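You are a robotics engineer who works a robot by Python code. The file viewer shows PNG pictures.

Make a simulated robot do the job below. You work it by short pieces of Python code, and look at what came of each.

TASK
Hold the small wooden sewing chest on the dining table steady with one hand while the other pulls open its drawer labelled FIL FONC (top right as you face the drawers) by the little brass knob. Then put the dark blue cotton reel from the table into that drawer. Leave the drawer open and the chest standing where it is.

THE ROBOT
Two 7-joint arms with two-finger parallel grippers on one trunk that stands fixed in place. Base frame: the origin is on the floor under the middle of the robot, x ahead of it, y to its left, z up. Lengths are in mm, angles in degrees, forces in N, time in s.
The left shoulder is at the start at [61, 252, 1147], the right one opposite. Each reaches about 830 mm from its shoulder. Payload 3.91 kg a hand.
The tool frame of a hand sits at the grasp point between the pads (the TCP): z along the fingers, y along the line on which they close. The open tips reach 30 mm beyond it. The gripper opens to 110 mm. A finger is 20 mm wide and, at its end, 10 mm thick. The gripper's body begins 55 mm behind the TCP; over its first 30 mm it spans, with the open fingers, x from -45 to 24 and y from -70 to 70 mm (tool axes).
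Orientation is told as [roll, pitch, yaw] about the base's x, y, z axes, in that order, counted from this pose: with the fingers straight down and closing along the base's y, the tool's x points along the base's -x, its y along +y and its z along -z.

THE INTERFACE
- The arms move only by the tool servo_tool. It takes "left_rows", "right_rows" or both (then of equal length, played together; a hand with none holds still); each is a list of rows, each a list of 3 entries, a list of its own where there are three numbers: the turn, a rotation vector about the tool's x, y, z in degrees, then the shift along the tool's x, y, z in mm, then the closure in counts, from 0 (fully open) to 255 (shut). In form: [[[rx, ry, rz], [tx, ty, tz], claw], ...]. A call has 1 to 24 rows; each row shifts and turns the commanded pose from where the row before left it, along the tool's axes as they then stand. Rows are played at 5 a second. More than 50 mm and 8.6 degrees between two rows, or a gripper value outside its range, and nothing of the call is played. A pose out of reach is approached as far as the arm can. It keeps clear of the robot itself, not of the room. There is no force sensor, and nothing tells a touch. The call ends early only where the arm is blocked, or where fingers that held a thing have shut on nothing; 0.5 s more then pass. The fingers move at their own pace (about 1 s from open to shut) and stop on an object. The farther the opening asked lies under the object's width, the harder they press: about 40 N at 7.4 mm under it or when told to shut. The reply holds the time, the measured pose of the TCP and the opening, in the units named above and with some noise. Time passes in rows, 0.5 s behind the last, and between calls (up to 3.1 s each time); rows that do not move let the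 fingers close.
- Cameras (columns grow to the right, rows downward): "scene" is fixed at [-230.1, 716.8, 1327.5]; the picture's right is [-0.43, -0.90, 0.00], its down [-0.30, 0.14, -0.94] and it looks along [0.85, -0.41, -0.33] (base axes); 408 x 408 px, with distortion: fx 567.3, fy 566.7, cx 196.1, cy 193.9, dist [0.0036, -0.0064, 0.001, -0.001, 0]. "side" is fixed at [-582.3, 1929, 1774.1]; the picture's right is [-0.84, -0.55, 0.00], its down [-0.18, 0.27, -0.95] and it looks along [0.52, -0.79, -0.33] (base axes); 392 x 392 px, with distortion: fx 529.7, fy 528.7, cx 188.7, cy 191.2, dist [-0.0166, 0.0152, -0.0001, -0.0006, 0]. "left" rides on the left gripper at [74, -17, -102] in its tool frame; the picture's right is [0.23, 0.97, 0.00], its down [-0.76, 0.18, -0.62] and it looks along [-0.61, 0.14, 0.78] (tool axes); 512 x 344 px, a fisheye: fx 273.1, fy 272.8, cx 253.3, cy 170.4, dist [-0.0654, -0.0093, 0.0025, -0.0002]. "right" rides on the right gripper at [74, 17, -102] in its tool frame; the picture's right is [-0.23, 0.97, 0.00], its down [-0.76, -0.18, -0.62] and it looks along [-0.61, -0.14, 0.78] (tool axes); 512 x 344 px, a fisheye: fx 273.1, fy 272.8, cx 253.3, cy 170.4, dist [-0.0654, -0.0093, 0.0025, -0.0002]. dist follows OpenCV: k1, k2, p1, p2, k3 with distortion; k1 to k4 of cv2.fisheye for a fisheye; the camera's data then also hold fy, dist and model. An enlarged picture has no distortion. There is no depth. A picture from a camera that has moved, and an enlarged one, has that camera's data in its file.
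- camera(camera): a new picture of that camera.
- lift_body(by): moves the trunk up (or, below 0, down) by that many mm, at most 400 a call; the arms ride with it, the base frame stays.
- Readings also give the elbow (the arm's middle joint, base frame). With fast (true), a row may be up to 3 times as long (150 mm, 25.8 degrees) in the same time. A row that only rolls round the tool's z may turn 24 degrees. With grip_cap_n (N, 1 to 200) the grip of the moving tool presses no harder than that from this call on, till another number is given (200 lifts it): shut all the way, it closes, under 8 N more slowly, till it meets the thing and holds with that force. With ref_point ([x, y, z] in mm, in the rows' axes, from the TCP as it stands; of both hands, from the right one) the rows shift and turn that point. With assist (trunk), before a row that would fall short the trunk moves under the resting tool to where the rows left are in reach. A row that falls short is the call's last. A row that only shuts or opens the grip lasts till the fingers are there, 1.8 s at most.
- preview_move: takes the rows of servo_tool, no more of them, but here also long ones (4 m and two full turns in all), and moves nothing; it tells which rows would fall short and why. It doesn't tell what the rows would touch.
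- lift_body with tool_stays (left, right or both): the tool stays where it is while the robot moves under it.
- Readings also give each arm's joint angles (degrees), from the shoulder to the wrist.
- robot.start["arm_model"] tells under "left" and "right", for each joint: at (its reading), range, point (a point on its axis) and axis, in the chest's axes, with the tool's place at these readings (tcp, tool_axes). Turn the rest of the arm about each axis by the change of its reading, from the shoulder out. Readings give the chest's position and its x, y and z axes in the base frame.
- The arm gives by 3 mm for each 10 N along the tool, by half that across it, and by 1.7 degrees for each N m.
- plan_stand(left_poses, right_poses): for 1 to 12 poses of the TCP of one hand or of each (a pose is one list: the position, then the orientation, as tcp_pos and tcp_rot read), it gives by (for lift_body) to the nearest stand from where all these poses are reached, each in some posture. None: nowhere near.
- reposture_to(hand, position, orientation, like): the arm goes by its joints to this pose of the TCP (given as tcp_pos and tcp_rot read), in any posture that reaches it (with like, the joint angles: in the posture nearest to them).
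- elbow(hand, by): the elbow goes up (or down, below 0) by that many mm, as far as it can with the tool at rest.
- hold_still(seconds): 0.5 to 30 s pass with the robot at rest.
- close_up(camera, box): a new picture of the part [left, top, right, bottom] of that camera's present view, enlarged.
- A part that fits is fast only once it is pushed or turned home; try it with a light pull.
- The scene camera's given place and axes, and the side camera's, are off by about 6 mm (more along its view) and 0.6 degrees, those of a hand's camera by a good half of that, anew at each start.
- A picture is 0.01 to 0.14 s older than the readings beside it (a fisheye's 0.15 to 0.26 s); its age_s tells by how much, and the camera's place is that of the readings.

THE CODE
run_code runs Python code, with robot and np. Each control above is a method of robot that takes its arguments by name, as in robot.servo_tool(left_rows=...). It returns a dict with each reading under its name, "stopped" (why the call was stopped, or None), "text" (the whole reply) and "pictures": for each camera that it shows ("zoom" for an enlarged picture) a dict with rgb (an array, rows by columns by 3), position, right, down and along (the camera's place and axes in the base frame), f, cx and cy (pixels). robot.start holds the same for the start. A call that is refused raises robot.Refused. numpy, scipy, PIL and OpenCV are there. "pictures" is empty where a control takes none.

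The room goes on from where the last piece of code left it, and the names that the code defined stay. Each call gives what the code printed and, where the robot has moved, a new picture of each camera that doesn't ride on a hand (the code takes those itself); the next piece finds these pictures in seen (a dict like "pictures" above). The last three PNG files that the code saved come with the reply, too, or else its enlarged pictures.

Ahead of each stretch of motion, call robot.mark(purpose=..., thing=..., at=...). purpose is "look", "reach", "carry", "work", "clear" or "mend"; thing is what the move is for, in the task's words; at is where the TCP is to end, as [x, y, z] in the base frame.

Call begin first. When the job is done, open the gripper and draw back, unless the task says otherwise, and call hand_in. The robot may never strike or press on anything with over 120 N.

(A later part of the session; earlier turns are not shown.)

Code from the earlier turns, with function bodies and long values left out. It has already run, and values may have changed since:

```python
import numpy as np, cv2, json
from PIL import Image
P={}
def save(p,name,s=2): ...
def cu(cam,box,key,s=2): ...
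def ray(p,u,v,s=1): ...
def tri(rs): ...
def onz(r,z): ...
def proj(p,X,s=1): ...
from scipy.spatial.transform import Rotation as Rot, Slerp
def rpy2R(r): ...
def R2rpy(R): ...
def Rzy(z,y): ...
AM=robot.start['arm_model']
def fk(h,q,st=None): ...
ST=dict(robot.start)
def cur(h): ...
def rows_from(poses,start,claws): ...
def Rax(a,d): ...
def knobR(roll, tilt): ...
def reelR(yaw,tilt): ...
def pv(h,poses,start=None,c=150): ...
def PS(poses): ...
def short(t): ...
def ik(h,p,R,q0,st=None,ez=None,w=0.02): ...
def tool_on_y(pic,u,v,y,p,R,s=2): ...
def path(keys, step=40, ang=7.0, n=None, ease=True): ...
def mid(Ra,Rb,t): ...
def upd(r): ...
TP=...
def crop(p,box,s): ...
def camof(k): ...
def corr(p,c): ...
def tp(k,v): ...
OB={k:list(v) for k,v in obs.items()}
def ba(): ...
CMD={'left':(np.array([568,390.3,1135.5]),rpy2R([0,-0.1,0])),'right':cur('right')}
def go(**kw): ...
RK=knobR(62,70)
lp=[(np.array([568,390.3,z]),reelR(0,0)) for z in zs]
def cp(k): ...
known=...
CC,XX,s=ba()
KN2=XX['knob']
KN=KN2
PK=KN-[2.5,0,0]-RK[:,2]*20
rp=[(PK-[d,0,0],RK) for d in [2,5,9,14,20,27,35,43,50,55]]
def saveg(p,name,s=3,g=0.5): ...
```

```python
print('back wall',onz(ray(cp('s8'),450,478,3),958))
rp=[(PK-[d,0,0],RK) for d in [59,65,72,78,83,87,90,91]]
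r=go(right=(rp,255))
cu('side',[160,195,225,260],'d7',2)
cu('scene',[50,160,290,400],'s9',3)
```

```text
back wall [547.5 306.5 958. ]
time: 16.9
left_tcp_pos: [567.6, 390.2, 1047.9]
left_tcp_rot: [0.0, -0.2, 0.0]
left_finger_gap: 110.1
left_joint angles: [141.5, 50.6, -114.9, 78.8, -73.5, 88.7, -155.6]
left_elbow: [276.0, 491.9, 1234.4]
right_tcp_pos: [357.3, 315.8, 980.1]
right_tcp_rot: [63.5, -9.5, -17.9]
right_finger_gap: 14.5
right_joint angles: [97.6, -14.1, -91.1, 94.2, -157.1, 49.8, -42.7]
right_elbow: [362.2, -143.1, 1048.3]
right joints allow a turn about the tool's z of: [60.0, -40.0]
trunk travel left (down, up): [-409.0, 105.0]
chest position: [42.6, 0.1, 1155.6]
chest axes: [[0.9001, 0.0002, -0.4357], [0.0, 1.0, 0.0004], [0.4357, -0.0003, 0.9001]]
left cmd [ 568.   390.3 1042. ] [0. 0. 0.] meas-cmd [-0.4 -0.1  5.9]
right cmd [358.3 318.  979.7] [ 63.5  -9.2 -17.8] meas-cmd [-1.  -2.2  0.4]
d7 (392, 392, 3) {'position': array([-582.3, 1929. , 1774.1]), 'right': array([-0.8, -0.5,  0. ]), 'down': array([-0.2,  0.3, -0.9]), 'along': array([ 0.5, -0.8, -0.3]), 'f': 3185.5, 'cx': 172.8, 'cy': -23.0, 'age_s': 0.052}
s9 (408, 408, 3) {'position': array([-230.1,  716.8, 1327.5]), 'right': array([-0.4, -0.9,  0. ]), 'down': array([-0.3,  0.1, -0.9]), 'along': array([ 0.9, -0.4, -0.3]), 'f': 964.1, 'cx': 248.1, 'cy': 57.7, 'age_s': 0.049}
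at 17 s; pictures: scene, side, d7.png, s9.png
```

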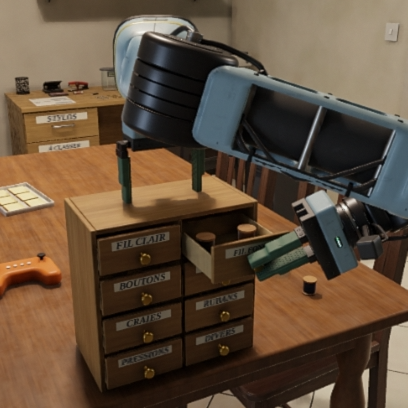

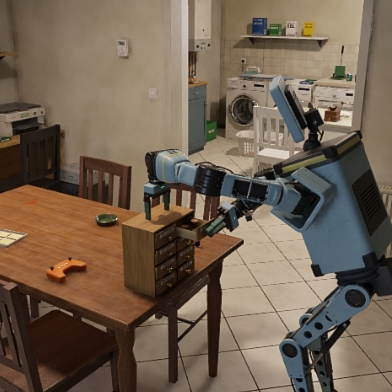

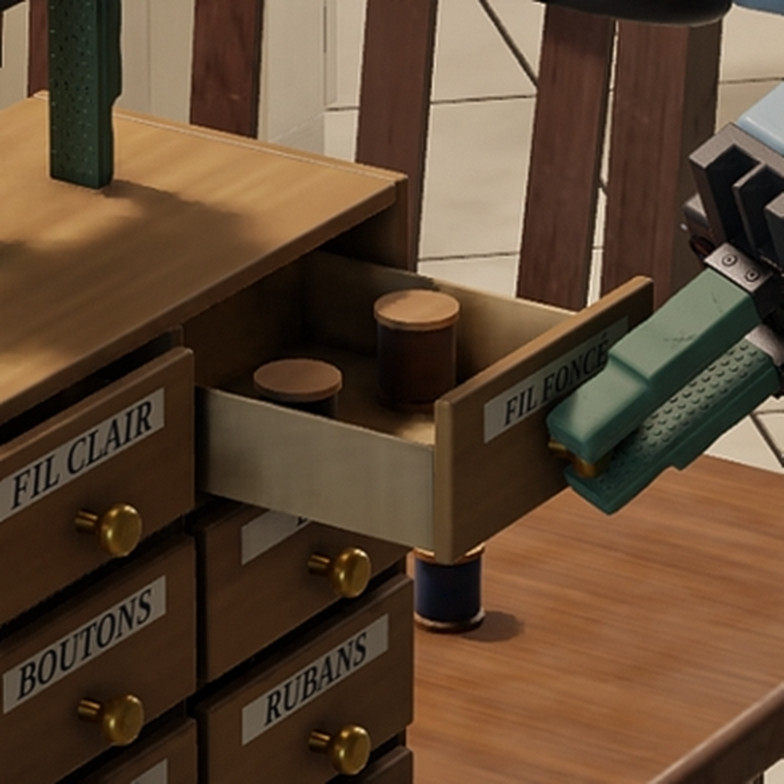

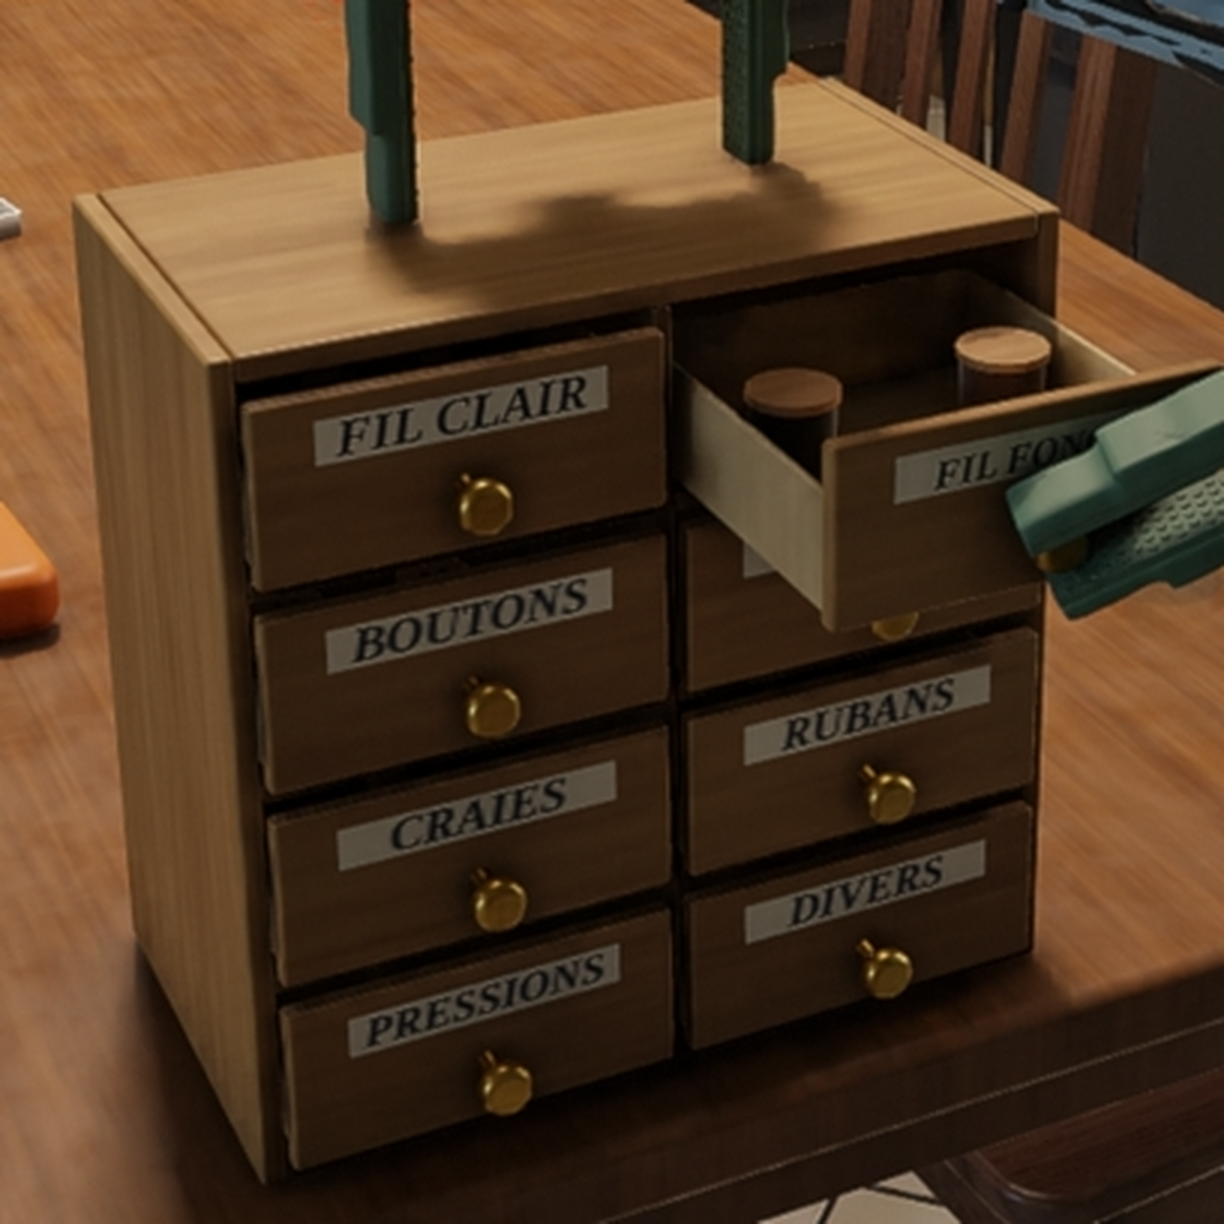

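```python
P['s0']=robot.start['pictures']['scene'];P['d0']=robot.start['pictures']['side']
print('chair',tri([ray(cp('s0'),308,139),ray(cp('d0'),460,517,3)]),onz(ray(cp('d0'),662,548,3),940))
def minnorm(h,q,poses):
    q=np.array(q,float);out=[]
    for p,R in poses:
        for it in range(6):
            pp,RR,_=fk(h,q,ST);e=np.r_[p-pp,Rot.from_matrix(R@RR.T).as_rotvec()*200]
            J=np.zeros((6,7))
            for i in range(7):
                d=np.zeros(7);d[i]=0.01;p2,R2,_=fk(h,q+d,ST);J[:,i]=np.r_[p2-pp,Rot.from_matrix(R2@RR.T).as_rotvec()*200]/0.01
            q=q+np.linalg.pinv(J)@e*(0.5 if it<3 else 1)
        out.append(q.copy())
    return out
print(minnorm('left',[148.1,47.1,-112.2,71.8,-70.5,98.6,-158.3],lp[:11])[-1],ST['left_joint angles'])
rp0=path([TP['R0'],(np.array([415,160,1110.]),mid(TP['R0'][1],RK,0.7)),(PK-RK[:,2]*45,RK)],n=18)
print(minnorm('right',AM['right']['at'],rp0)[-1],[103.8,-6.3,-89.8,91.5,-145.9,40.4,-49.8])
BOX=[(np.array([472,266,750.]),np.array([630,535,1018.])),(np.array([362,273,950.]),np.array([481,398,1007.]))]
def clear(h,q):
    pts=fk(h,q,ST)[2];S=[a+(b-a)*t for a,b in[(pts[1],pts[3]),(pts[3],pts[5])] for t in np.linspace(0,1,20)]
    return min(np.linalg.norm(x-np.clip(x,lo,hi)) for x in S for lo,hi in BOX)
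REEL=np.array([591.4,66.4,778.])
for yaw,tilt in [(0,12),(15,12),(30,12),(-15,12)]:
    RP=reelR(yaw,tilt);PP=REEL-RP[:,2]*11.6
    ps=path([CMD['left'],(np.array([567,385,1090.]),reelR(0,0)),(np.array([565,290,1110.]),mid(reelR(0,0),RP,.3)),(np.array([565,130,1075.]),mid(reelR(0,0),RP,.8)),(PP-RP[:,2]*130,RP),(PP,RP)])
    qs=minnorm('left',ST['left_joint angles'],ps)
    print(yaw,tilt,[int(clear('left',q)) for q in qs],qs[-1],fk('left',qs[-1],ST)[2][3])
```

```text
chair (array([1121.6, -311.2,  916.8]), [3.6, 3.6]) [ 689.4 -305.2  940. ]
[ 141.3   50.4 -114.6   78.5  -73.5   88.9 -155.6] [141.5, 50.6, -114.9, 78.8, -73.5, 88.7, -155.6]
[  99.8   -6.5  -85.9   91.6 -145.6   42.9  -55.1] [103.8, -6.3, -89.8, 91.5, -145.9, 40.4, -49.8]
0 12 [233, 254, 264, 266, 266, 264, 261, 258, 251, 235, 211, 186, 161, 137, 114, 93, 85] [ 115.3    9.8 -122.1   73.   -93.    53.9 -112.3] [ 392.7  283.9 1128.2]
15 12 [233, 254, 264, 267, 267, 266, 263, 260, 254, 239, 218, 195, 172, 149, 127, 105, 94] [ 116.1    7.4 -124.    71.2  -91.5   55.8  -97.2] [ 393.9  270.3 1131.8]
30 12 [233, 254, 265, 267, 268, 267, 265, 262, 257, 243, 224, 202, 181, 159, 137, 115, 103] [ 116.5    4.9 -125.5   68.6  -88.9   58.1  -83.5] [ 394.4  256.4 1133.3]
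-15 12 [233, 254, 264, 265, 264, 262, 259, 255, 248, 230, 204, 176, 150, 127, 104, 84, 74] [ 114.2   12.  -120.    73.7  -93.1   52.5 -128.9] [ 391.  296. 1123.]
at 17 s; pictures: none, as the robot has not moved
```

```python
p0=CMD['right'][0];PARK=np.array([420,-170,1030.])
rp=[(p0,RK)]+[(p0-RK[:,2]*d,RK) for d in (8,26)]+path([(p0-RK[:,2]*26,RK),(p0-RK[:,2]*75,RK),(np.array([345,130,1025.]),RK),(PARK,RK)],step=40)
print(len(rp),[int(np.linalg.norm(x[1])) for x in rows_from(rp,CMD['right'],0)])
robot.mark(purpose='clear',thing='brass knob of the FIL FONC drawer',at=[float(x) for x in PARK])
r=go(right=(rp,175))
P['R4']=robot.camera(camera='right')['pictures']['right'];save(P['R4'],'R4.png');TP['R4']=cur('right')
cu('side',[160,195,225,260],'d8',3)
cu('scene',[178,195,288,300],'s10',3)
```

```text
17 [0, 8, 17, 20, 35, 36, 38, 38, 37, 37, 37, 37, 37, 37, 37, 37, 18]
time: 21.0
left_tcp_pos: [567.8, 390.0, 1047.9]
left_tcp_rot: [0.0, -0.2, 0.0]
left_finger_gap: 110.2
left_joint angles: [141.5, 50.6, -114.8, 78.9, -73.5, 88.7, -155.5]
left_elbow: [276.0, 491.9, 1234.4]
right_tcp_pos: [419.3, -167.9, 1031.4]
right_tcp_rot: [63.5, -9.5, -17.9]
right_finger_gap: 34.9
right_joint angles: [121.9, 76.7, -103.4, 134.6, -70.8, 21.6, -126.8]
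right_elbow: [165.6, -569.8, 1152.5]
right joints allow a turn about the tool's z of: [330.0, -40.0]
trunk travel left (down, up): [-409.0, 105.0]
chest position: [42.7, 0.2, 1155.6]
chest axes: [[0.9, 0.0001, -0.4359], [0.0, 1.0, 0.0003], [0.4359, -0.0003, 0.9]]
left cmd [ 568.   390.3 1042. ] [0. 0. 0.] meas-cmd [-0.2 -0.3  5.9]
right cmd [ 420. -170. 1030.] [ 63.5  -9.2 -17.8] meas-cmd [-0.7  2.1  1.4]
d8 (392, 392, 3) {'position': array([-582.3, 1929. , 1774.1]), 'right': array([-0.8, -0.5,  0. ]), 'down': array([-0.2,  0.3, -0.9]), 'along': array([ 0.5, -0.8, -0.3]), 'f': 3185.5, 'cx': 172.8, 'cy': -23.0, 'age_s': 0.05}
s10 (408, 408, 3) {'position': array([-230.1,  716.8, 1327.5]), 'right': array([-0.4, -0.9,  0. ]), 'down': array([-0.3,  0.1, -0.9]), 'along': array([ 0.9, -0.4, -0.3]), 'f': 2103.1, 'cx': 67.1, 'cy': 5.2, 'age_s': 0.047}
at 21 s; pictures: scene, side, R4.png, d8.png, s10.png
```

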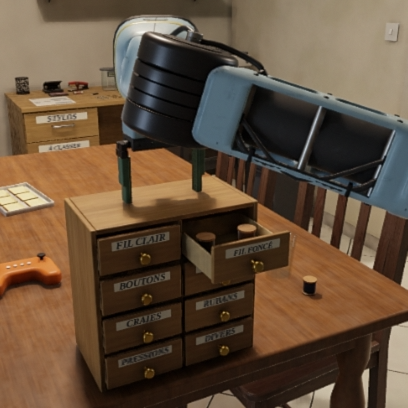

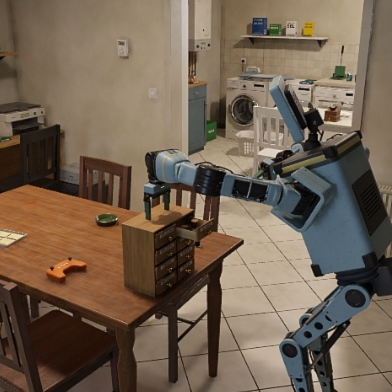

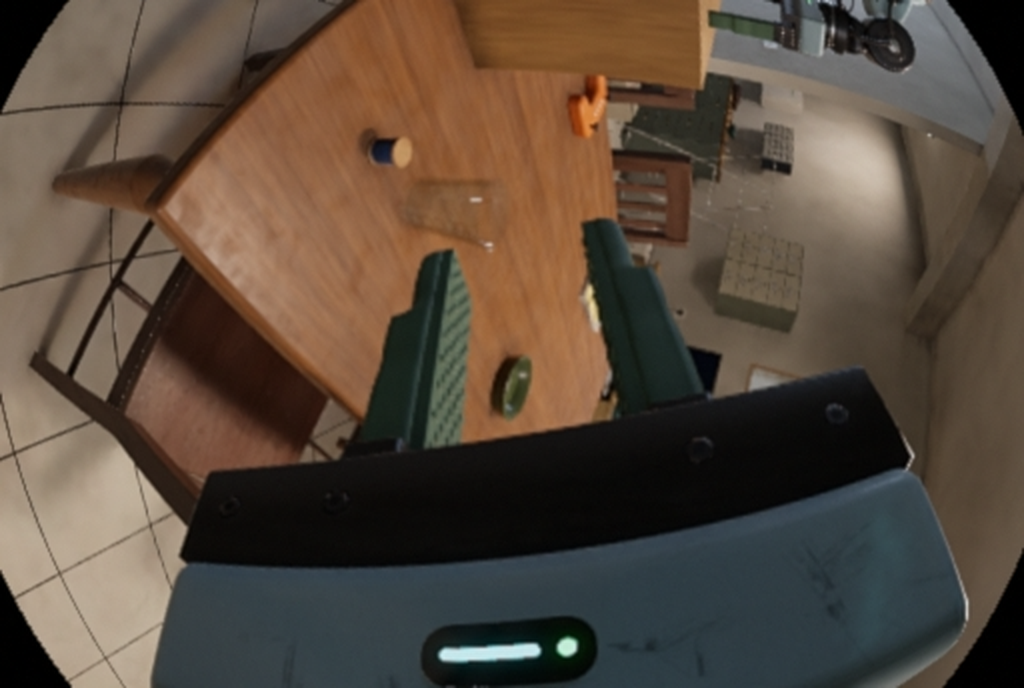

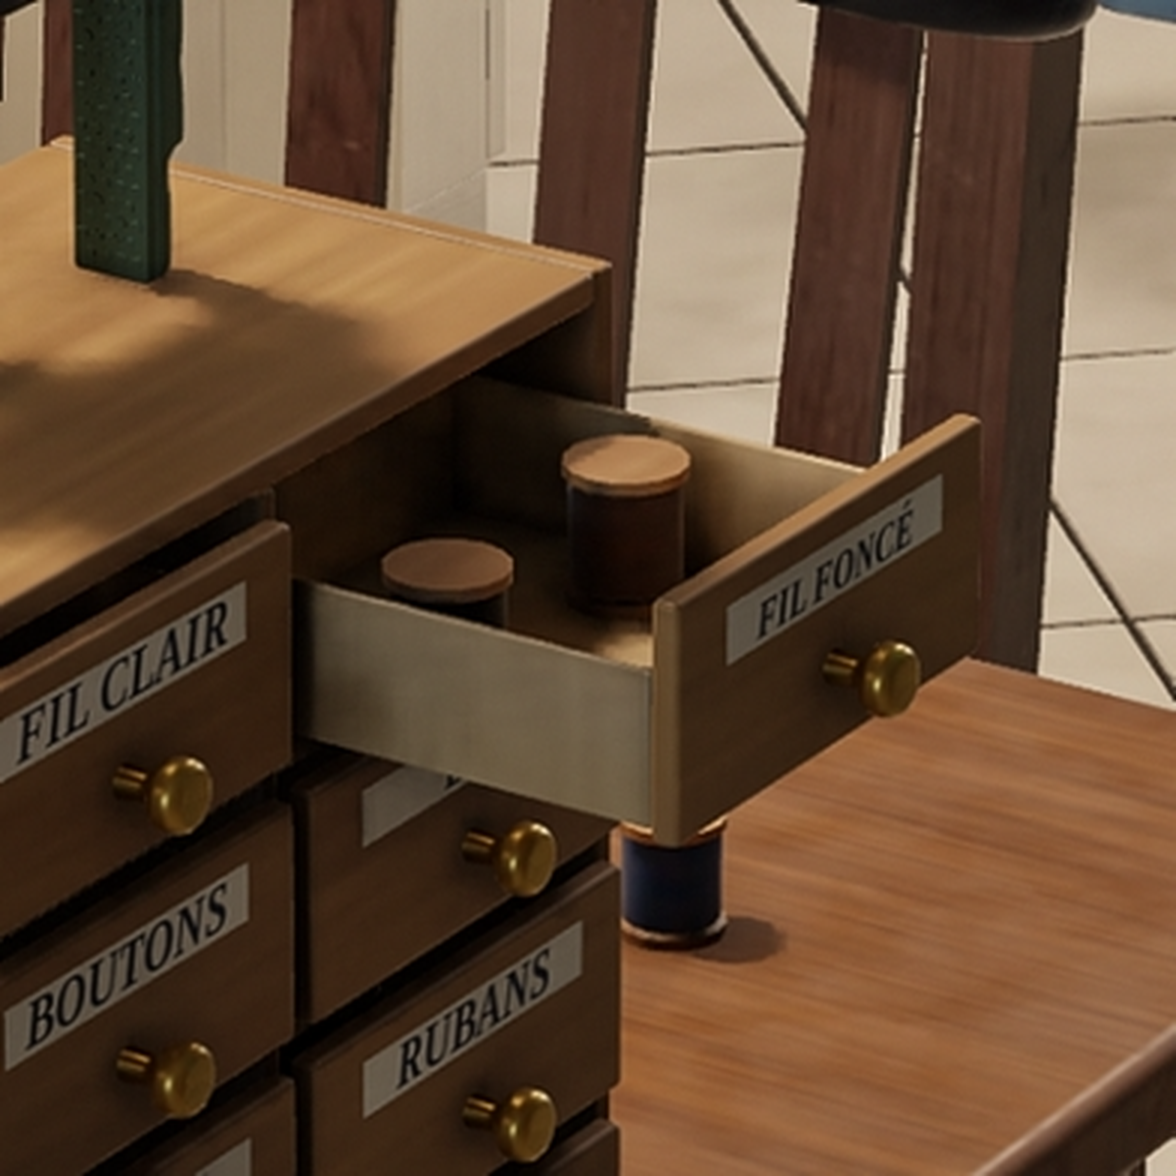

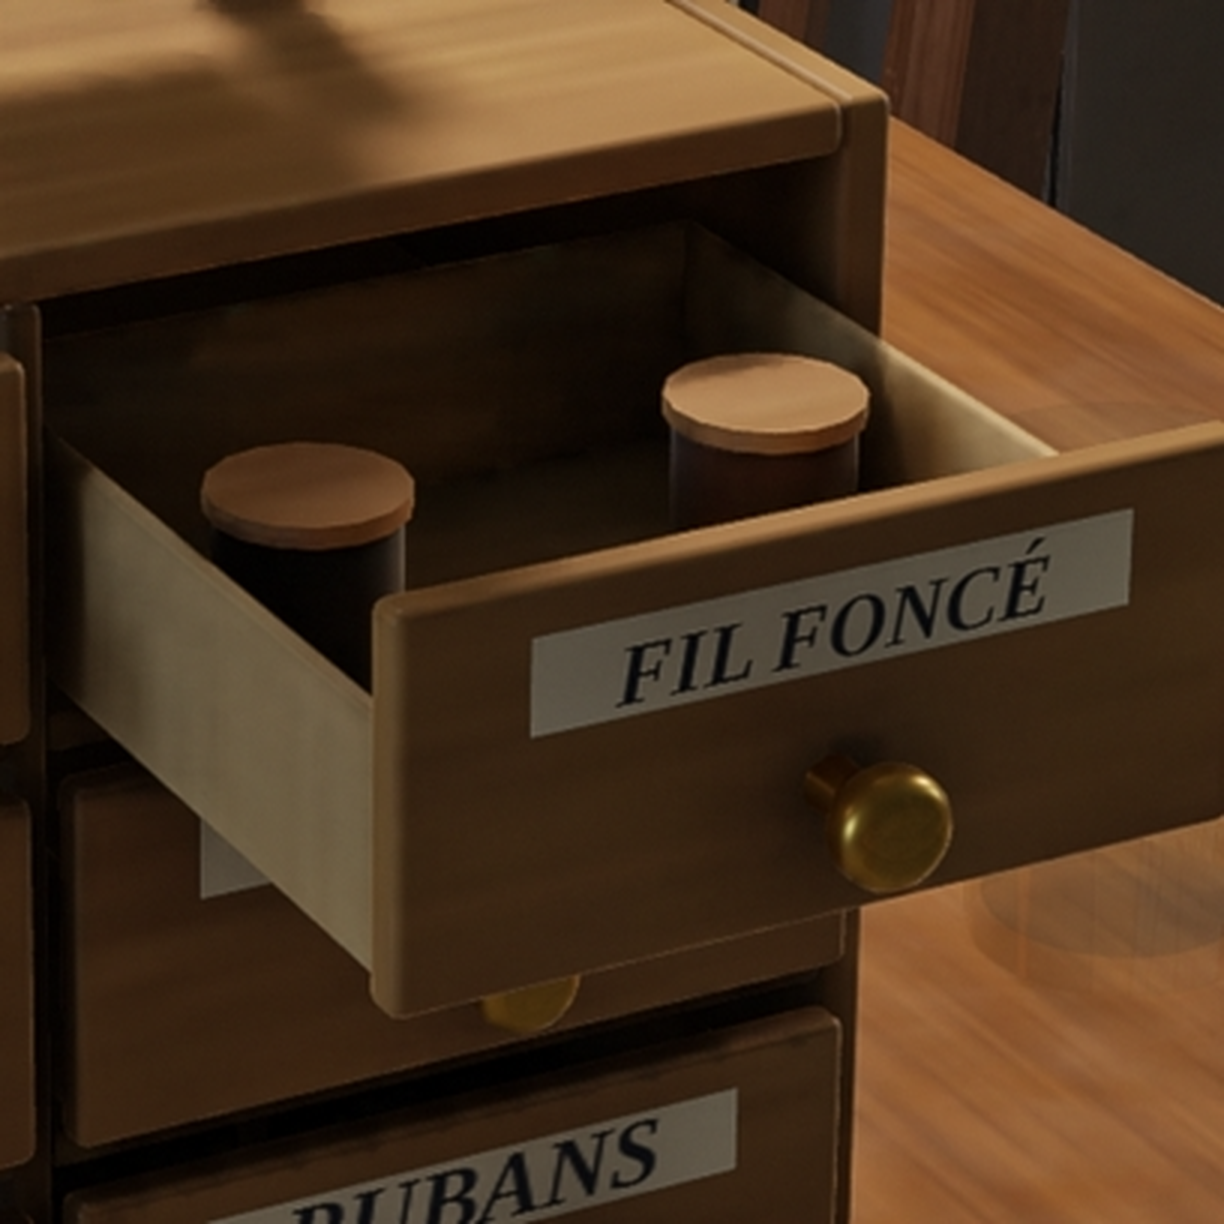

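```python
for n_,a,b in [('reelA',(766,393),(626,461)),('reelB',(308,486),(448,564)),('knob',(891,827),(890,678)),('labTL',(531,638),(727,606)),('labTR',(1133,509),(942,474)),('innerTL',(373,603),(653,603))]:
    print(n_,tri([ray(cp('s10'),*a,3),ray(cp('d8'),*b,3)]))
print('reel in R4',proj(cp('R4'),XX['reeltop'],2))
RP=reelR(22,15);PP=REEL-RP[:,2]*11.5
ps=[(np.array([568,390.3,1052.]),reelR(0,0)),(np.array([568,389,1072.]),reelR(0,0))]
ps+=path([ps[-1],(np.array([567,365,1097.]),mid(reelR(0,0),RP,.08)),(np.array([563,280,1110.]),mid(reelR(0,0),RP,.4)),(np.array([556,125,1065.]),mid(reelR(0,0),RP,.9)),(PP-RP[:,2]*170+[10,12,0],RP),(PP-RP[:,2]*75,RP)],step=36)
cl=[0,0]+list(np.minimum(np.linspace(0.05,1,len(ps)-2)*1.3,1)*128)
qs=minnorm('left',ST['left_joint angles'],ps+[(PP,RP)])
print(len(ps),[int(clear('left',q)) for q in qs],fk('left',qs[-2],ST)[2][3],fk('left',qs[-1],ST)[2][3])
robot.mark(purpose='reach',thing='dark blue cotton reel',at=[float(x) for x in PP])
r=go(left=(ps,cl))
P['L2']=robot.camera(camera='left')['pictures']['left'];save(P['L2'],'L2.png');TP['L2']=cur('left')
cu('side',[140,140,280,280],'d9',3)
cu('scene',[150,60,400,310],'s11',3)
```

```text
reelA (array([456.1, 299.8, 989. ]), [0.0, 0.0])
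reelB (array([455.6, 369.9, 989.3]), [0.3, 0.3])
knob (array([368.6, 333.4, 970.7]), [0.4, 0.4])
labTL (array([381.8, 377. , 999.6]), [0.2, 0.2])
labTR (array([382.3, 290.2, 999.3]), [0.2, 0.2])
innerTL (array([ 388.4,  395.1, 1005.1]), [0.2, 0.2])
reel in R4 [406.  148.9]
17 [222, 238, 250, 263, 268, 270, 270, 268, 262, 257, 249, 234, 216, 196, 174, 152, 141, 100] [ 391.4  279.4 1186.4] [ 394.4  263.8 1134.3]
time: 24.8
left_tcp_pos: [570.8, 57.6, 860.6]
left_tcp_rot: [0.0, -14.9, 22.0]
left_finger_gap: 55.0
left_joint angles: [126.0, 8.9, -122.6, 82.8, -91.5, 61.9, -82.8]
left_elbow: [392.3, 278.7, 1188.9]
right_tcp_pos: [419.0, -168.1, 1030.3]
right_tcp_rot: [63.5, -9.4, -18.0]
right_finger_gap: 34.9
right_joint angles: [122.2, 76.7, -103.3, 134.7, -71.1, 21.8, -126.3]
right_elbow: [167.0, -570.7, 1147.9]
left joints allow a turn about the tool's z of: [80.0, -250.0]
trunk travel left (down, up): [-409.0, 105.0]
chest position: [44.7, -0.6, 1153.7]
chest axes: [[0.8986, 0.0, -0.4388], [0.0, 1.0, 0.0], [0.4388, 0.0, 0.8986]]
left cmd [570.6  58.  861.6] [  0. -15.  22.] meas-cmd [ 0.2 -0.4 -1. ]
right cmd [ 420. -170. 1030.] [ 63.5  -9.2 -17.8] meas-cmd [-1.   1.9  0.3]
d9 (392, 392, 3) {'position': array([-582.3, 1929. , 1774.1]), 'right': array([-0.8, -0.5,  0. ]), 'down': array([-0.2,  0.3, -0.9]), 'along': array([ 0.5, -0.8, -0.3]), 'f': 1478.6, 'cx': 136.3, 'cy': 143.1, 'age_s': 0.052}
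s11 (408, 408, 3) {'position': array([-230.1,  716.8, 1327.5]), 'right': array([-0.4, -0.9,  0. ]), 'down': array([-0.3,  0.1, -0.9]), 'along': array([ 0.9, -0.4, -0.3]), 'f': 924.4, 'cx': 75.0, 'cy': 218.6, 'age_s': 0.049}
at 25 s; pictures: scene, side, L2.png, d9.png, s11.png
```

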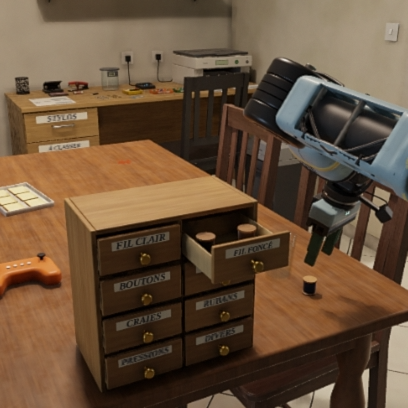

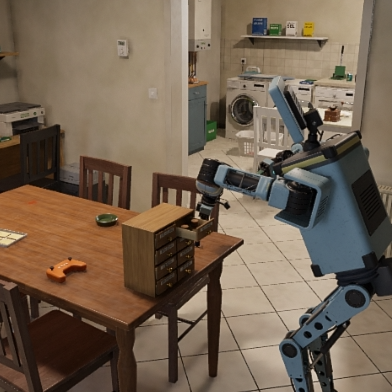

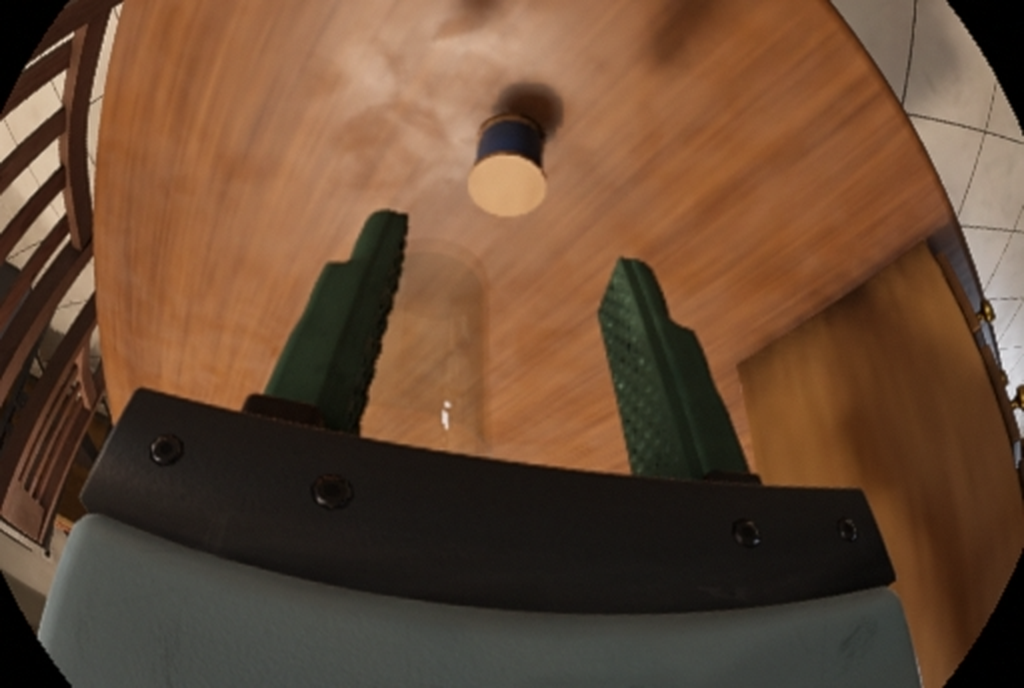

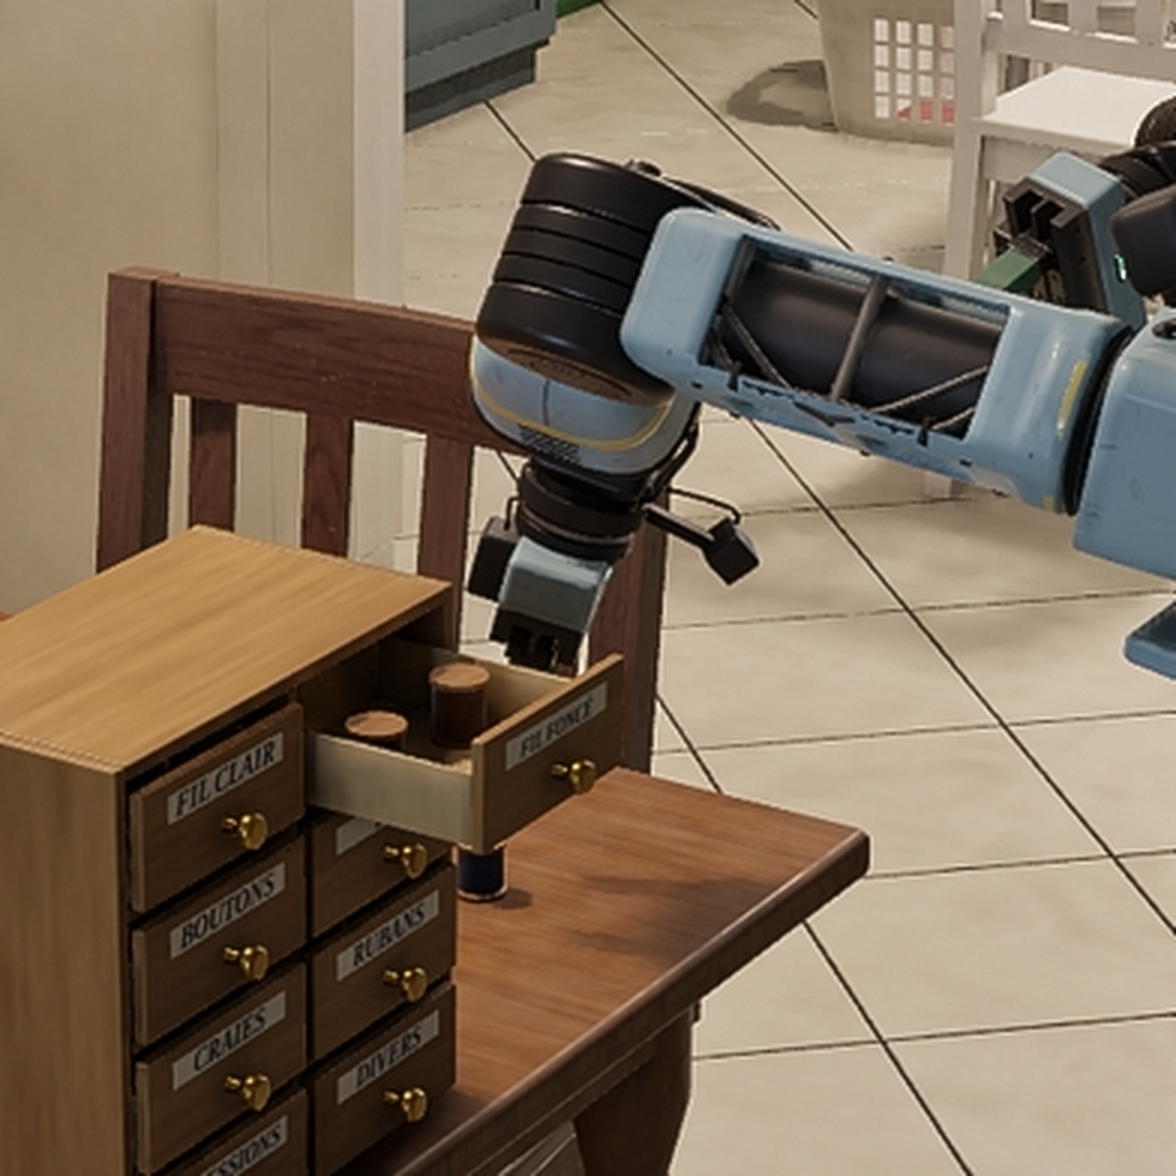

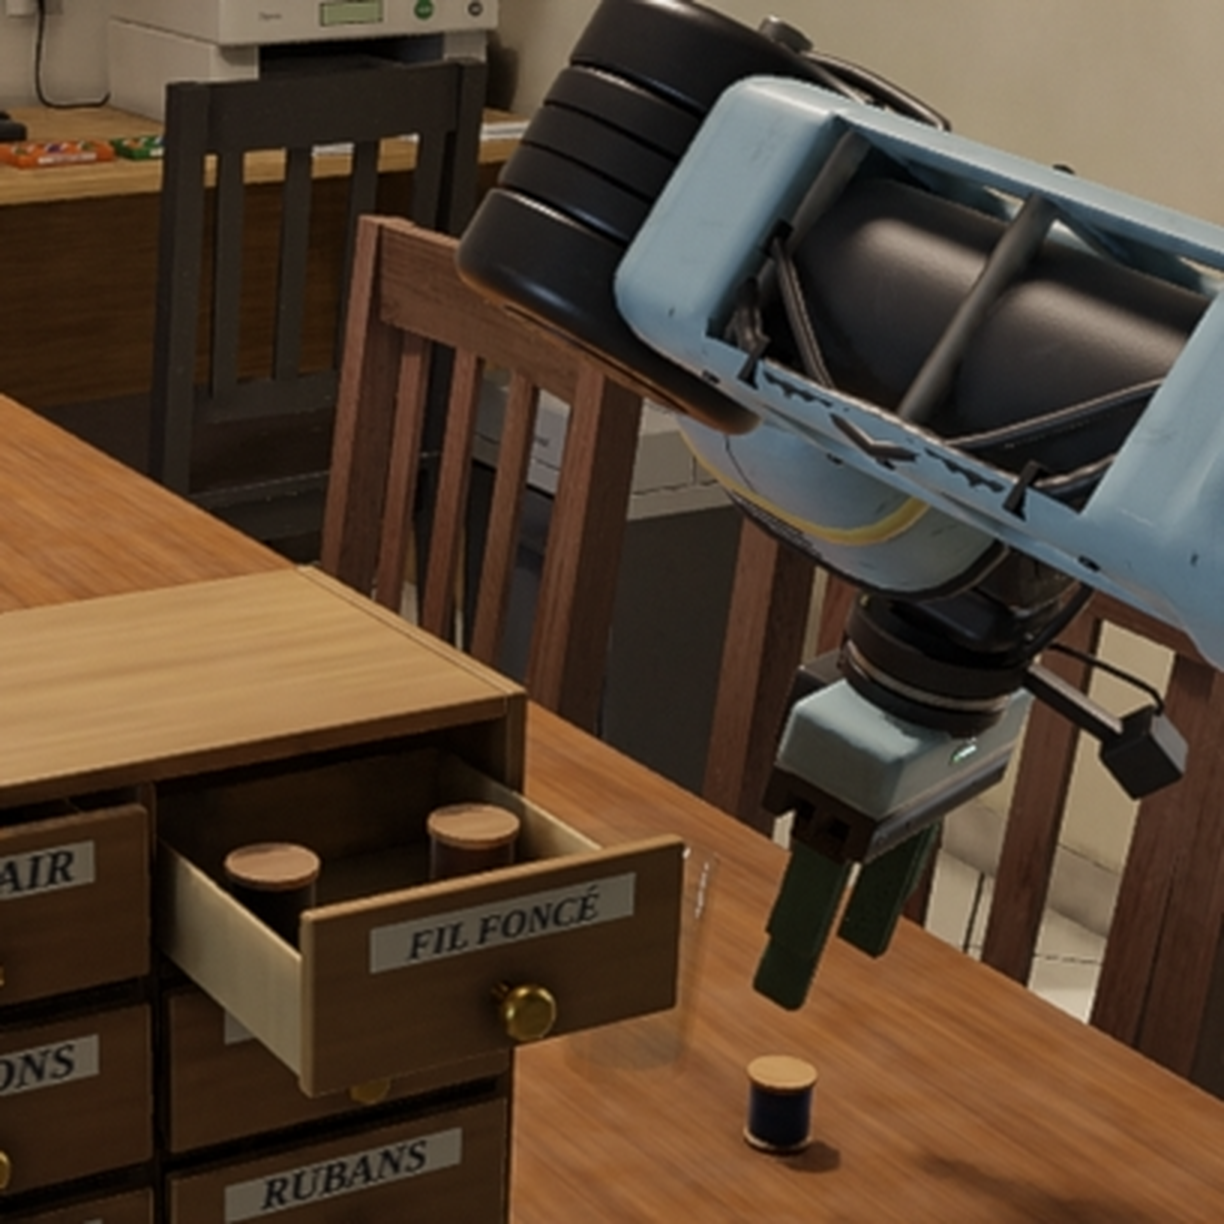

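```python
rt=onz(ray(cp('L2'),507,185,2),783.3);print(rt,tri([ray(cp('L2'),507,185,2),ray(cp('s11'),782,1070,3)]),proj(cp('s11'),tp('L2',[10,-27.5,30]),3))
assert np.linalg.norm(rt[:2]-REEL[:2])<4
REEL=np.r_[rt[:2],778.];PP=REEL-RP[:,2]*11.5
robot.mark(purpose='reach',thing='dark blue cotton reel',at=[float(x) for x in PP])
ps=[(PP-RP[:,2]*d,RP) for d in [65,49,32,17,6,0,0]]
r=go(left=(ps,[128,128,128,132,138,145,255]),grip_cap_n=20)
P['L3']=robot.camera(camera='left')['pictures']['left'];save(P['L3'],'L3.png');TP['L3']=cur('left')
cu('scene',[255,215,355,315],'s12',2)
```

```text
[588.7  62.8 783.3] (array([591.7,  64.5, 782.3]), [2.1, 2.1]) [878.4 966.9]
Traceback (most recent call last):
  File "code25", line 3, in <module>
    assert np.linalg.norm(rt[:2]-REEL[:2])<4
           ^^^^^^^^^^^^^^^^^^^^^^^^^^^^^^^^^
AssertionError
at 25 s; pictures: none, as the robot has not moved
```

```python
cu('scene',[280,230,350,300],'s12');saveg(P['s12'],'s12.png',3,0.7)
cu('left',[185,40,325,180],'L2z');saveg(P['L2z'],'L2z.png',2,0.7)
cu('right',[165,30,265,130],'R5z');saveg(P['R5z'],'R5z.png',2,0.7)
for k,s_ in [('s12',3),('L2z',2),('R5z',2)]:
    print(k,P[k]['position'],'reel',proj(cp(k),XX['reeltop'],s_),[proj(cp(k),tp('L2',v),s_) for v in([10,-27.7,30],[-10,-27.7,30],[10,27.7,30],[-10,27.7,30])])
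print(P['L2']['position'])
```

```text
s12 (408, 408, 3) {'position': array([-230.1,  716.8, 1327.5]), 'right': array([-0.4, -0.9,  0. ]), 'down': array([-0.3,  0.1, -0.9]), 'along': array([ 0.9, -0.4, -0.3]), 'f': 3300.6, 'cx': -488.1, 'cy': -209.7, 'age_s': 0.049}
L2z (512, 512, 3) {'position': array([486.9,   4.8, 941.8]), 'right': array([-0.6,  0.8, -0.1]), 'down': array([0.5, 0.4, 0.8]), 'along': array([ 0.7,  0.4, -0.6]), 'f': 875.8, 'cx': 249.0, 'cy': 479.1, 'age_s': 0.174}
R5z (512, 512, 3) {'position': array([ 314.8, -222.8, 1078.2]), 'right': array([0.2, 0.4, 0.9]), 'down': array([ 0.5, -0.8,  0.2]), 'along': array([ 0.8,  0.4, -0.4]), 'f': 1111.0, 'cx': 442.0, 'cy': 677.9, 'age_s': 0.25}
s12 [-230.1  716.8 1327.5] reel [524.6 856. ] [array([867. , 478.6]), array([720.6, 389.1]), array([611.7, 642.9]), array([462.6, 548.6])]
L2z [486.9   4.8 941.8] reel [512.  474.7] [array([195.8, 518.4]), array([167.7, 736.1]), array([873.5, 660.2]), array([794., 856.])]
R5z [ 314.8 -222.8 1078.2] reel [450.4 509.6] [array([539.9, 610.3]), array([609.4, 659.1]), array([624.4, 335.9]), array([690.3, 394.4])]
[486.9   4.8 941.8]
at 25 s; pictures: s12.png, L2z.png, R5z.png
```

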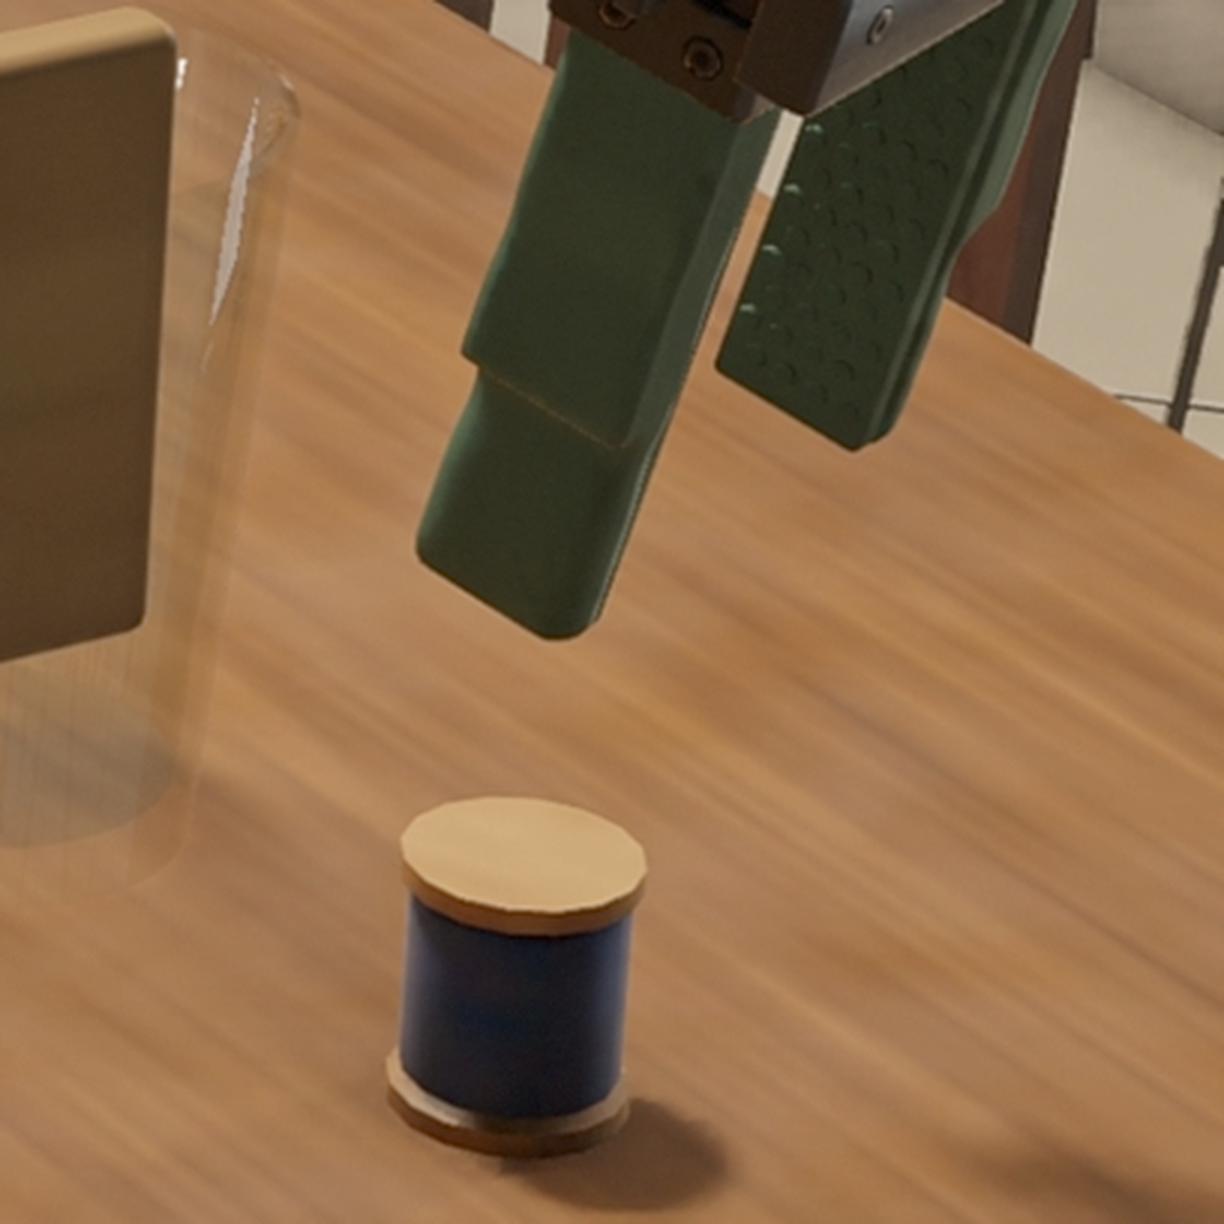

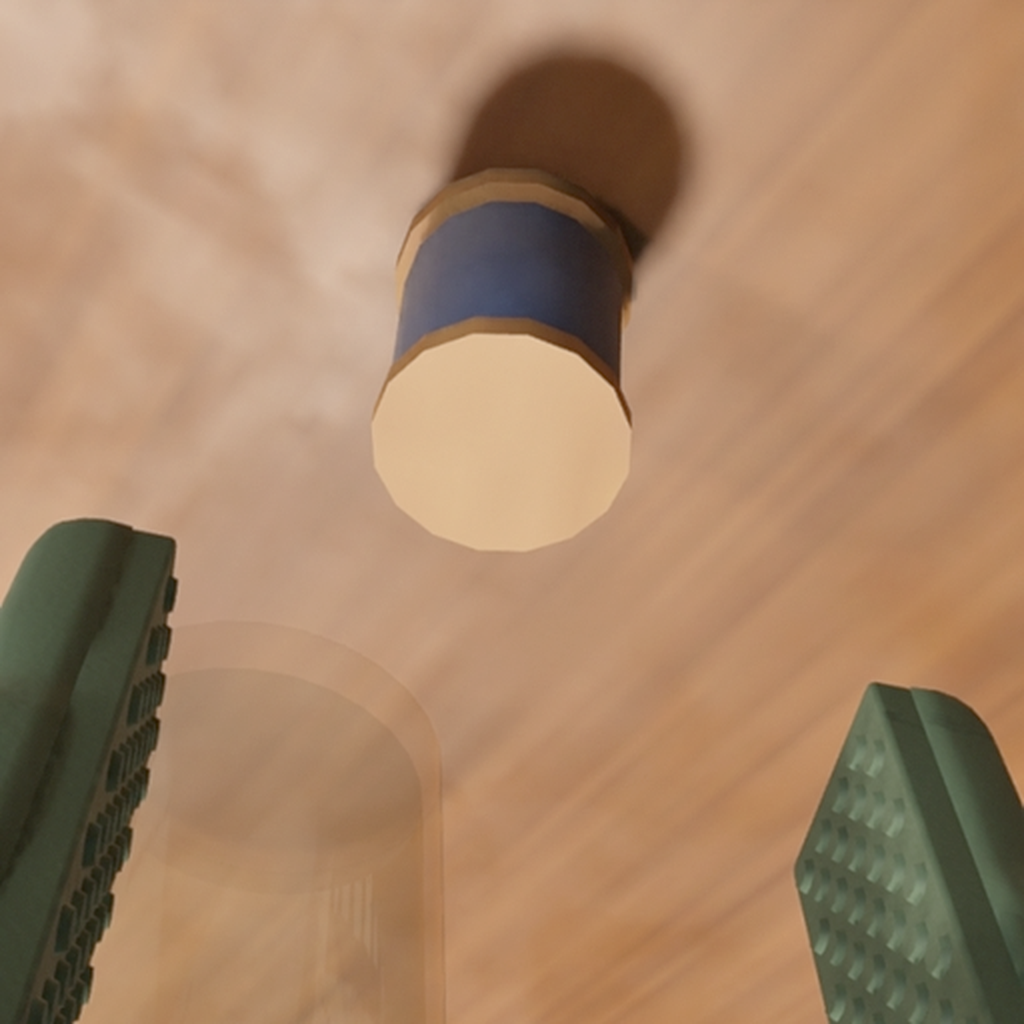

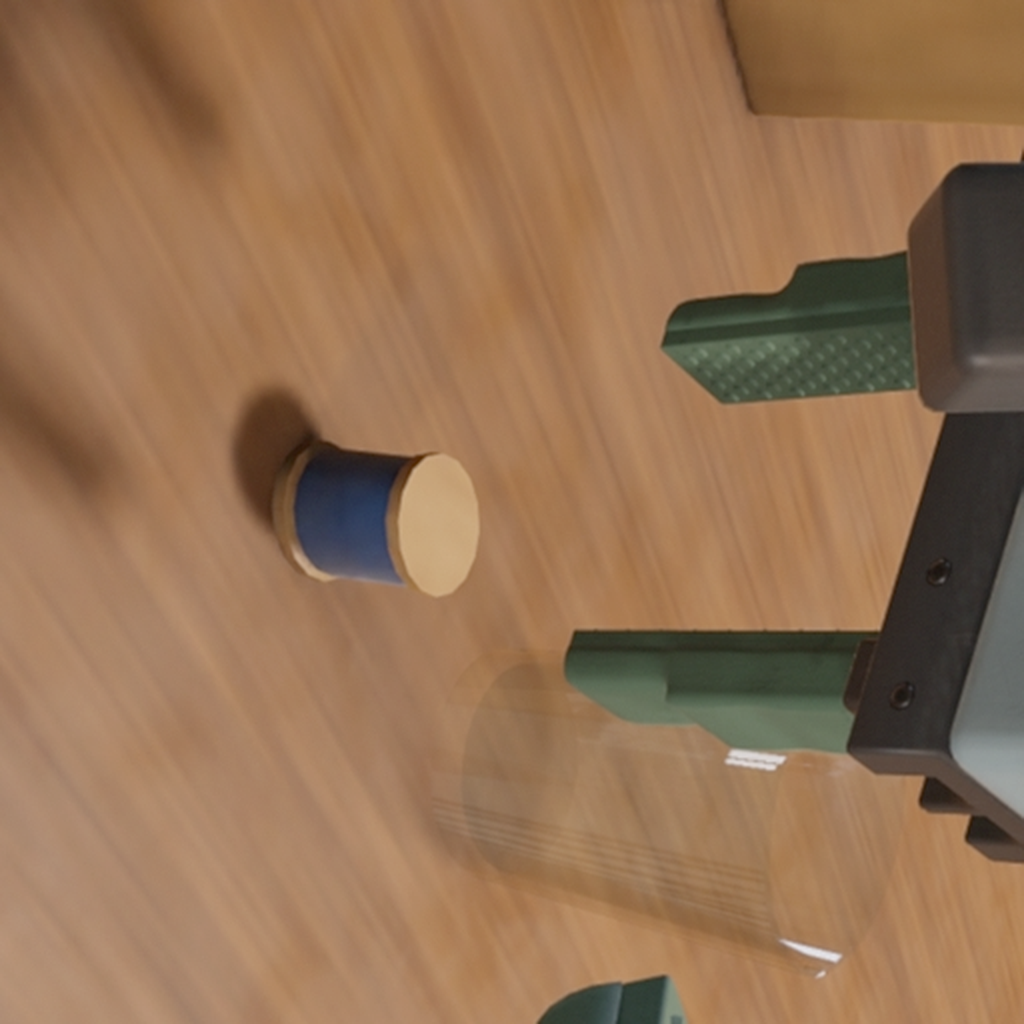

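```python
tips={'s12':(3,[([10,-28.2,30],857,452),([-10,-28.2,30],715,366),([10,28.2,30],598,620)],(524,853)),
'L2z':(2,[([10,-28.2,30],175,539),([10,28.2,30],871,682),([-10,28.2,30],794,869)],(502,441)),
'R5z':(2,[([10,28.2,30],662,347),([-10,28.2,30],722,404),([10,-28.2,30],574,631)],(438,524))}
rs=[]
for k,(s_,L,rv) in tips.items():
    off=np.array([np.array([u,v])-proj(cp(k),tp('L2',w),s_) for w,u,v in L]);print(k,off.ravel())
    rs.append(ray(cp(k),*(np.array(rv)-off.mean(0)),s_))
print('rel',tri(rs),tri(rs[:2]),tri([rs[0],rs[2]]))
print('abs tip',tri([ray(cp('s12'),857,452,3),ray(cp('R5z'),574,631,2)]),tp('L2',[10,-28.2,30]))
print('abs reel',tri([ray(cp('s12'),524,853,3),ray(cp('R5z'),438,524,2)]))
print('dia scene',246/3/3300.6*((XX['reeltop']-cp('s12')['position'])@cp('s12')['along']),'dia L',259/2/875.8*((XX['reeltop']-cp('L2z')['position'])@cp('L2z')['along']))
print(fk('left',ST['left_joint angles'],ST)[0],cur('left')[0],fk('right',ST['right_joint angles'],ST)[0],cur('right')[0])
for k,t in [('L0','L0'),('L1','L1'),('L2','L2'),('R0','R0'),('R1','R1'),('R3','R3'),('R4','R4')]:
    with np.printoptions(precision=3): print(k,TP[t][1].T@(P[k]['position']-TP[t][0]),TP[t][1].T@P[k]['along'])
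```

```text
s12 [-12.2 -25.2  -7.8 -21.7 -11.4 -24.4]
L2z [-14.3  22.   -8.3  20.6  -5.3  12. ]
R5z [36.8 13.6 31.  11.9 34.9 18.2]
rel (array([590.4,  63.8, 777.5]), [3.0, 1.2, 3.1]) (array([589.7,  64.8, 780.1]), [1.4, 1.4]) (array([591. ,  63. , 777.2]), [2.9, 2.9])
abs tip (array([582.7,  31.3, 833.1]), [2.0, 2.0]) [579.6  30.7 829. ]
abs reel (array([593.8,  64.1, 781.5]), [0.7, 0.7])
dia scene 28.27185001490428 dia L 27.464003124346963
[571.7  56.  861.9] [570.8  57.6 860.6] [ 420.3 -169.2 1030.5] [ 419.  -168.1 1030.3]
L0 [  72.549  -16.526 -101.874] [-0.607  0.142  0.782]
L1 [  73.618  -16.429 -101.358] [-0.607  0.141  0.782]
L2 [  73.41   -17.526 -103.558] [-0.607  0.141  0.782]
R0 [  74.524   17.5   -100.93 ] [-0.607 -0.142  0.782]
R1 [  75.037   17.676 -101.573] [-0.606 -0.139  0.783]
R3 [  74.667   17.196 -103.039] [-0.605 -0.143  0.783]
R4 [  74.208   15.969 -101.692] [-0.606 -0.14   0.783]
at 25 s; pictures: none, as the robot has not moved
```

```python
REEL=np.array([590,64.5,776.5]);PP=REEL-RP[:,2]*11.5
robot.mark(purpose='reach',thing='dark blue cotton reel',at=[float(x) for x in PP])
ps=[(PP-RP[:,2]*d,RP) for d in [66,49,32,17,6,0,0]]
r=go(left=(ps,[128,128,128,128,138,145,255]),grip_cap_n=20)
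P['L3']=robot.camera(camera='left')['pictures']['left'];TP['L3']=cur('left')
cu('scene',[280,230,350,300],'s13');saveg(P['s13'],'s13.png',3,0.7)
cu('left',[185,80,325,220],'L3z');saveg(P['L3z'],'L3z.png',2,0.7)
cu('right',[165,30,265,130],'R6z');saveg(P['R6z'],'R6z.png',2,0.7)
```

```text
time: 28.3
left_tcp_pos: [588.0, 64.9, 788.2]
left_tcp_rot: [0.1, -14.7, 22.1]
left_finger_gap: 0.0
left_joint angles: [116.8, 6.4, -124.9, 72.7, -94.9, 57.1, -86.0]
left_elbow: [395.6, 265.4, 1131.3]
right_tcp_pos: [418.9, -168.0, 1030.2]
right_tcp_rot: [63.5, -9.4, -18.0]
right_finger_gap: 34.9
right_joint angles: [122.1, 76.7, -103.3, 134.7, -71.1, 21.8, -126.3]
right_elbow: [167.0, -570.7, 1147.9]
left joints allow a turn about the tool's z of: [80.0, -260.0]
trunk travel left (down, up): [-409.0, 105.0]
chest position: [44.6, -0.6, 1153.7]
chest axes: [[0.8986, 0.0, -0.4388], [0.0, 1.0, 0.0], [0.4388, 0.0, 0.8986]]
left cmd [587.2  63.4 787.6] [  0. -15.  22.] meas-cmd [0.8 1.5 0.6]
right cmd [ 420. -170. 1030.] [ 63.5  -9.2 -17.8] meas-cmd [-1.1  2.   0.2]
s13 (408, 408, 3) {'position': array([-230.1,  716.8, 1327.5]), 'right': array([-0.4, -0.9,  0. ]), 'down': array([-0.3,  0.1, -0.9]), 'along': array([ 0.9, -0.4, -0.3]), 'f': 3300.6, 'cx': -488.1, 'cy': -209.7, 'age_s': 0.042}
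L3z (512, 512, 3) {'position': array([505.5,  12.5, 868.4]), 'right': array([-0.6,  0.8, -0.1]), 'down': array([0.5, 0.4, 0.8]), 'along': array([ 0.7,  0.4, -0.6]), 'f': 926.5, 'cx': 249.1, 'cy': 333.7, 'age_s': 0.166}
R6z (512, 512, 3) {'position': array([ 314.8, -222.7, 1078.1]), 'right': array([0.2, 0.4, 0.9]), 'down': array([ 0.5, -0.8,  0.2]), 'along': array([ 0.8,  0.4, -0.4]), 'f': 1111.0, 'cx': 442.0, 'cy': 677.9, 'age_s': 0.243}
at 28 s; pictures: scene, side, s13.png, L3z.png, R6z.png
```

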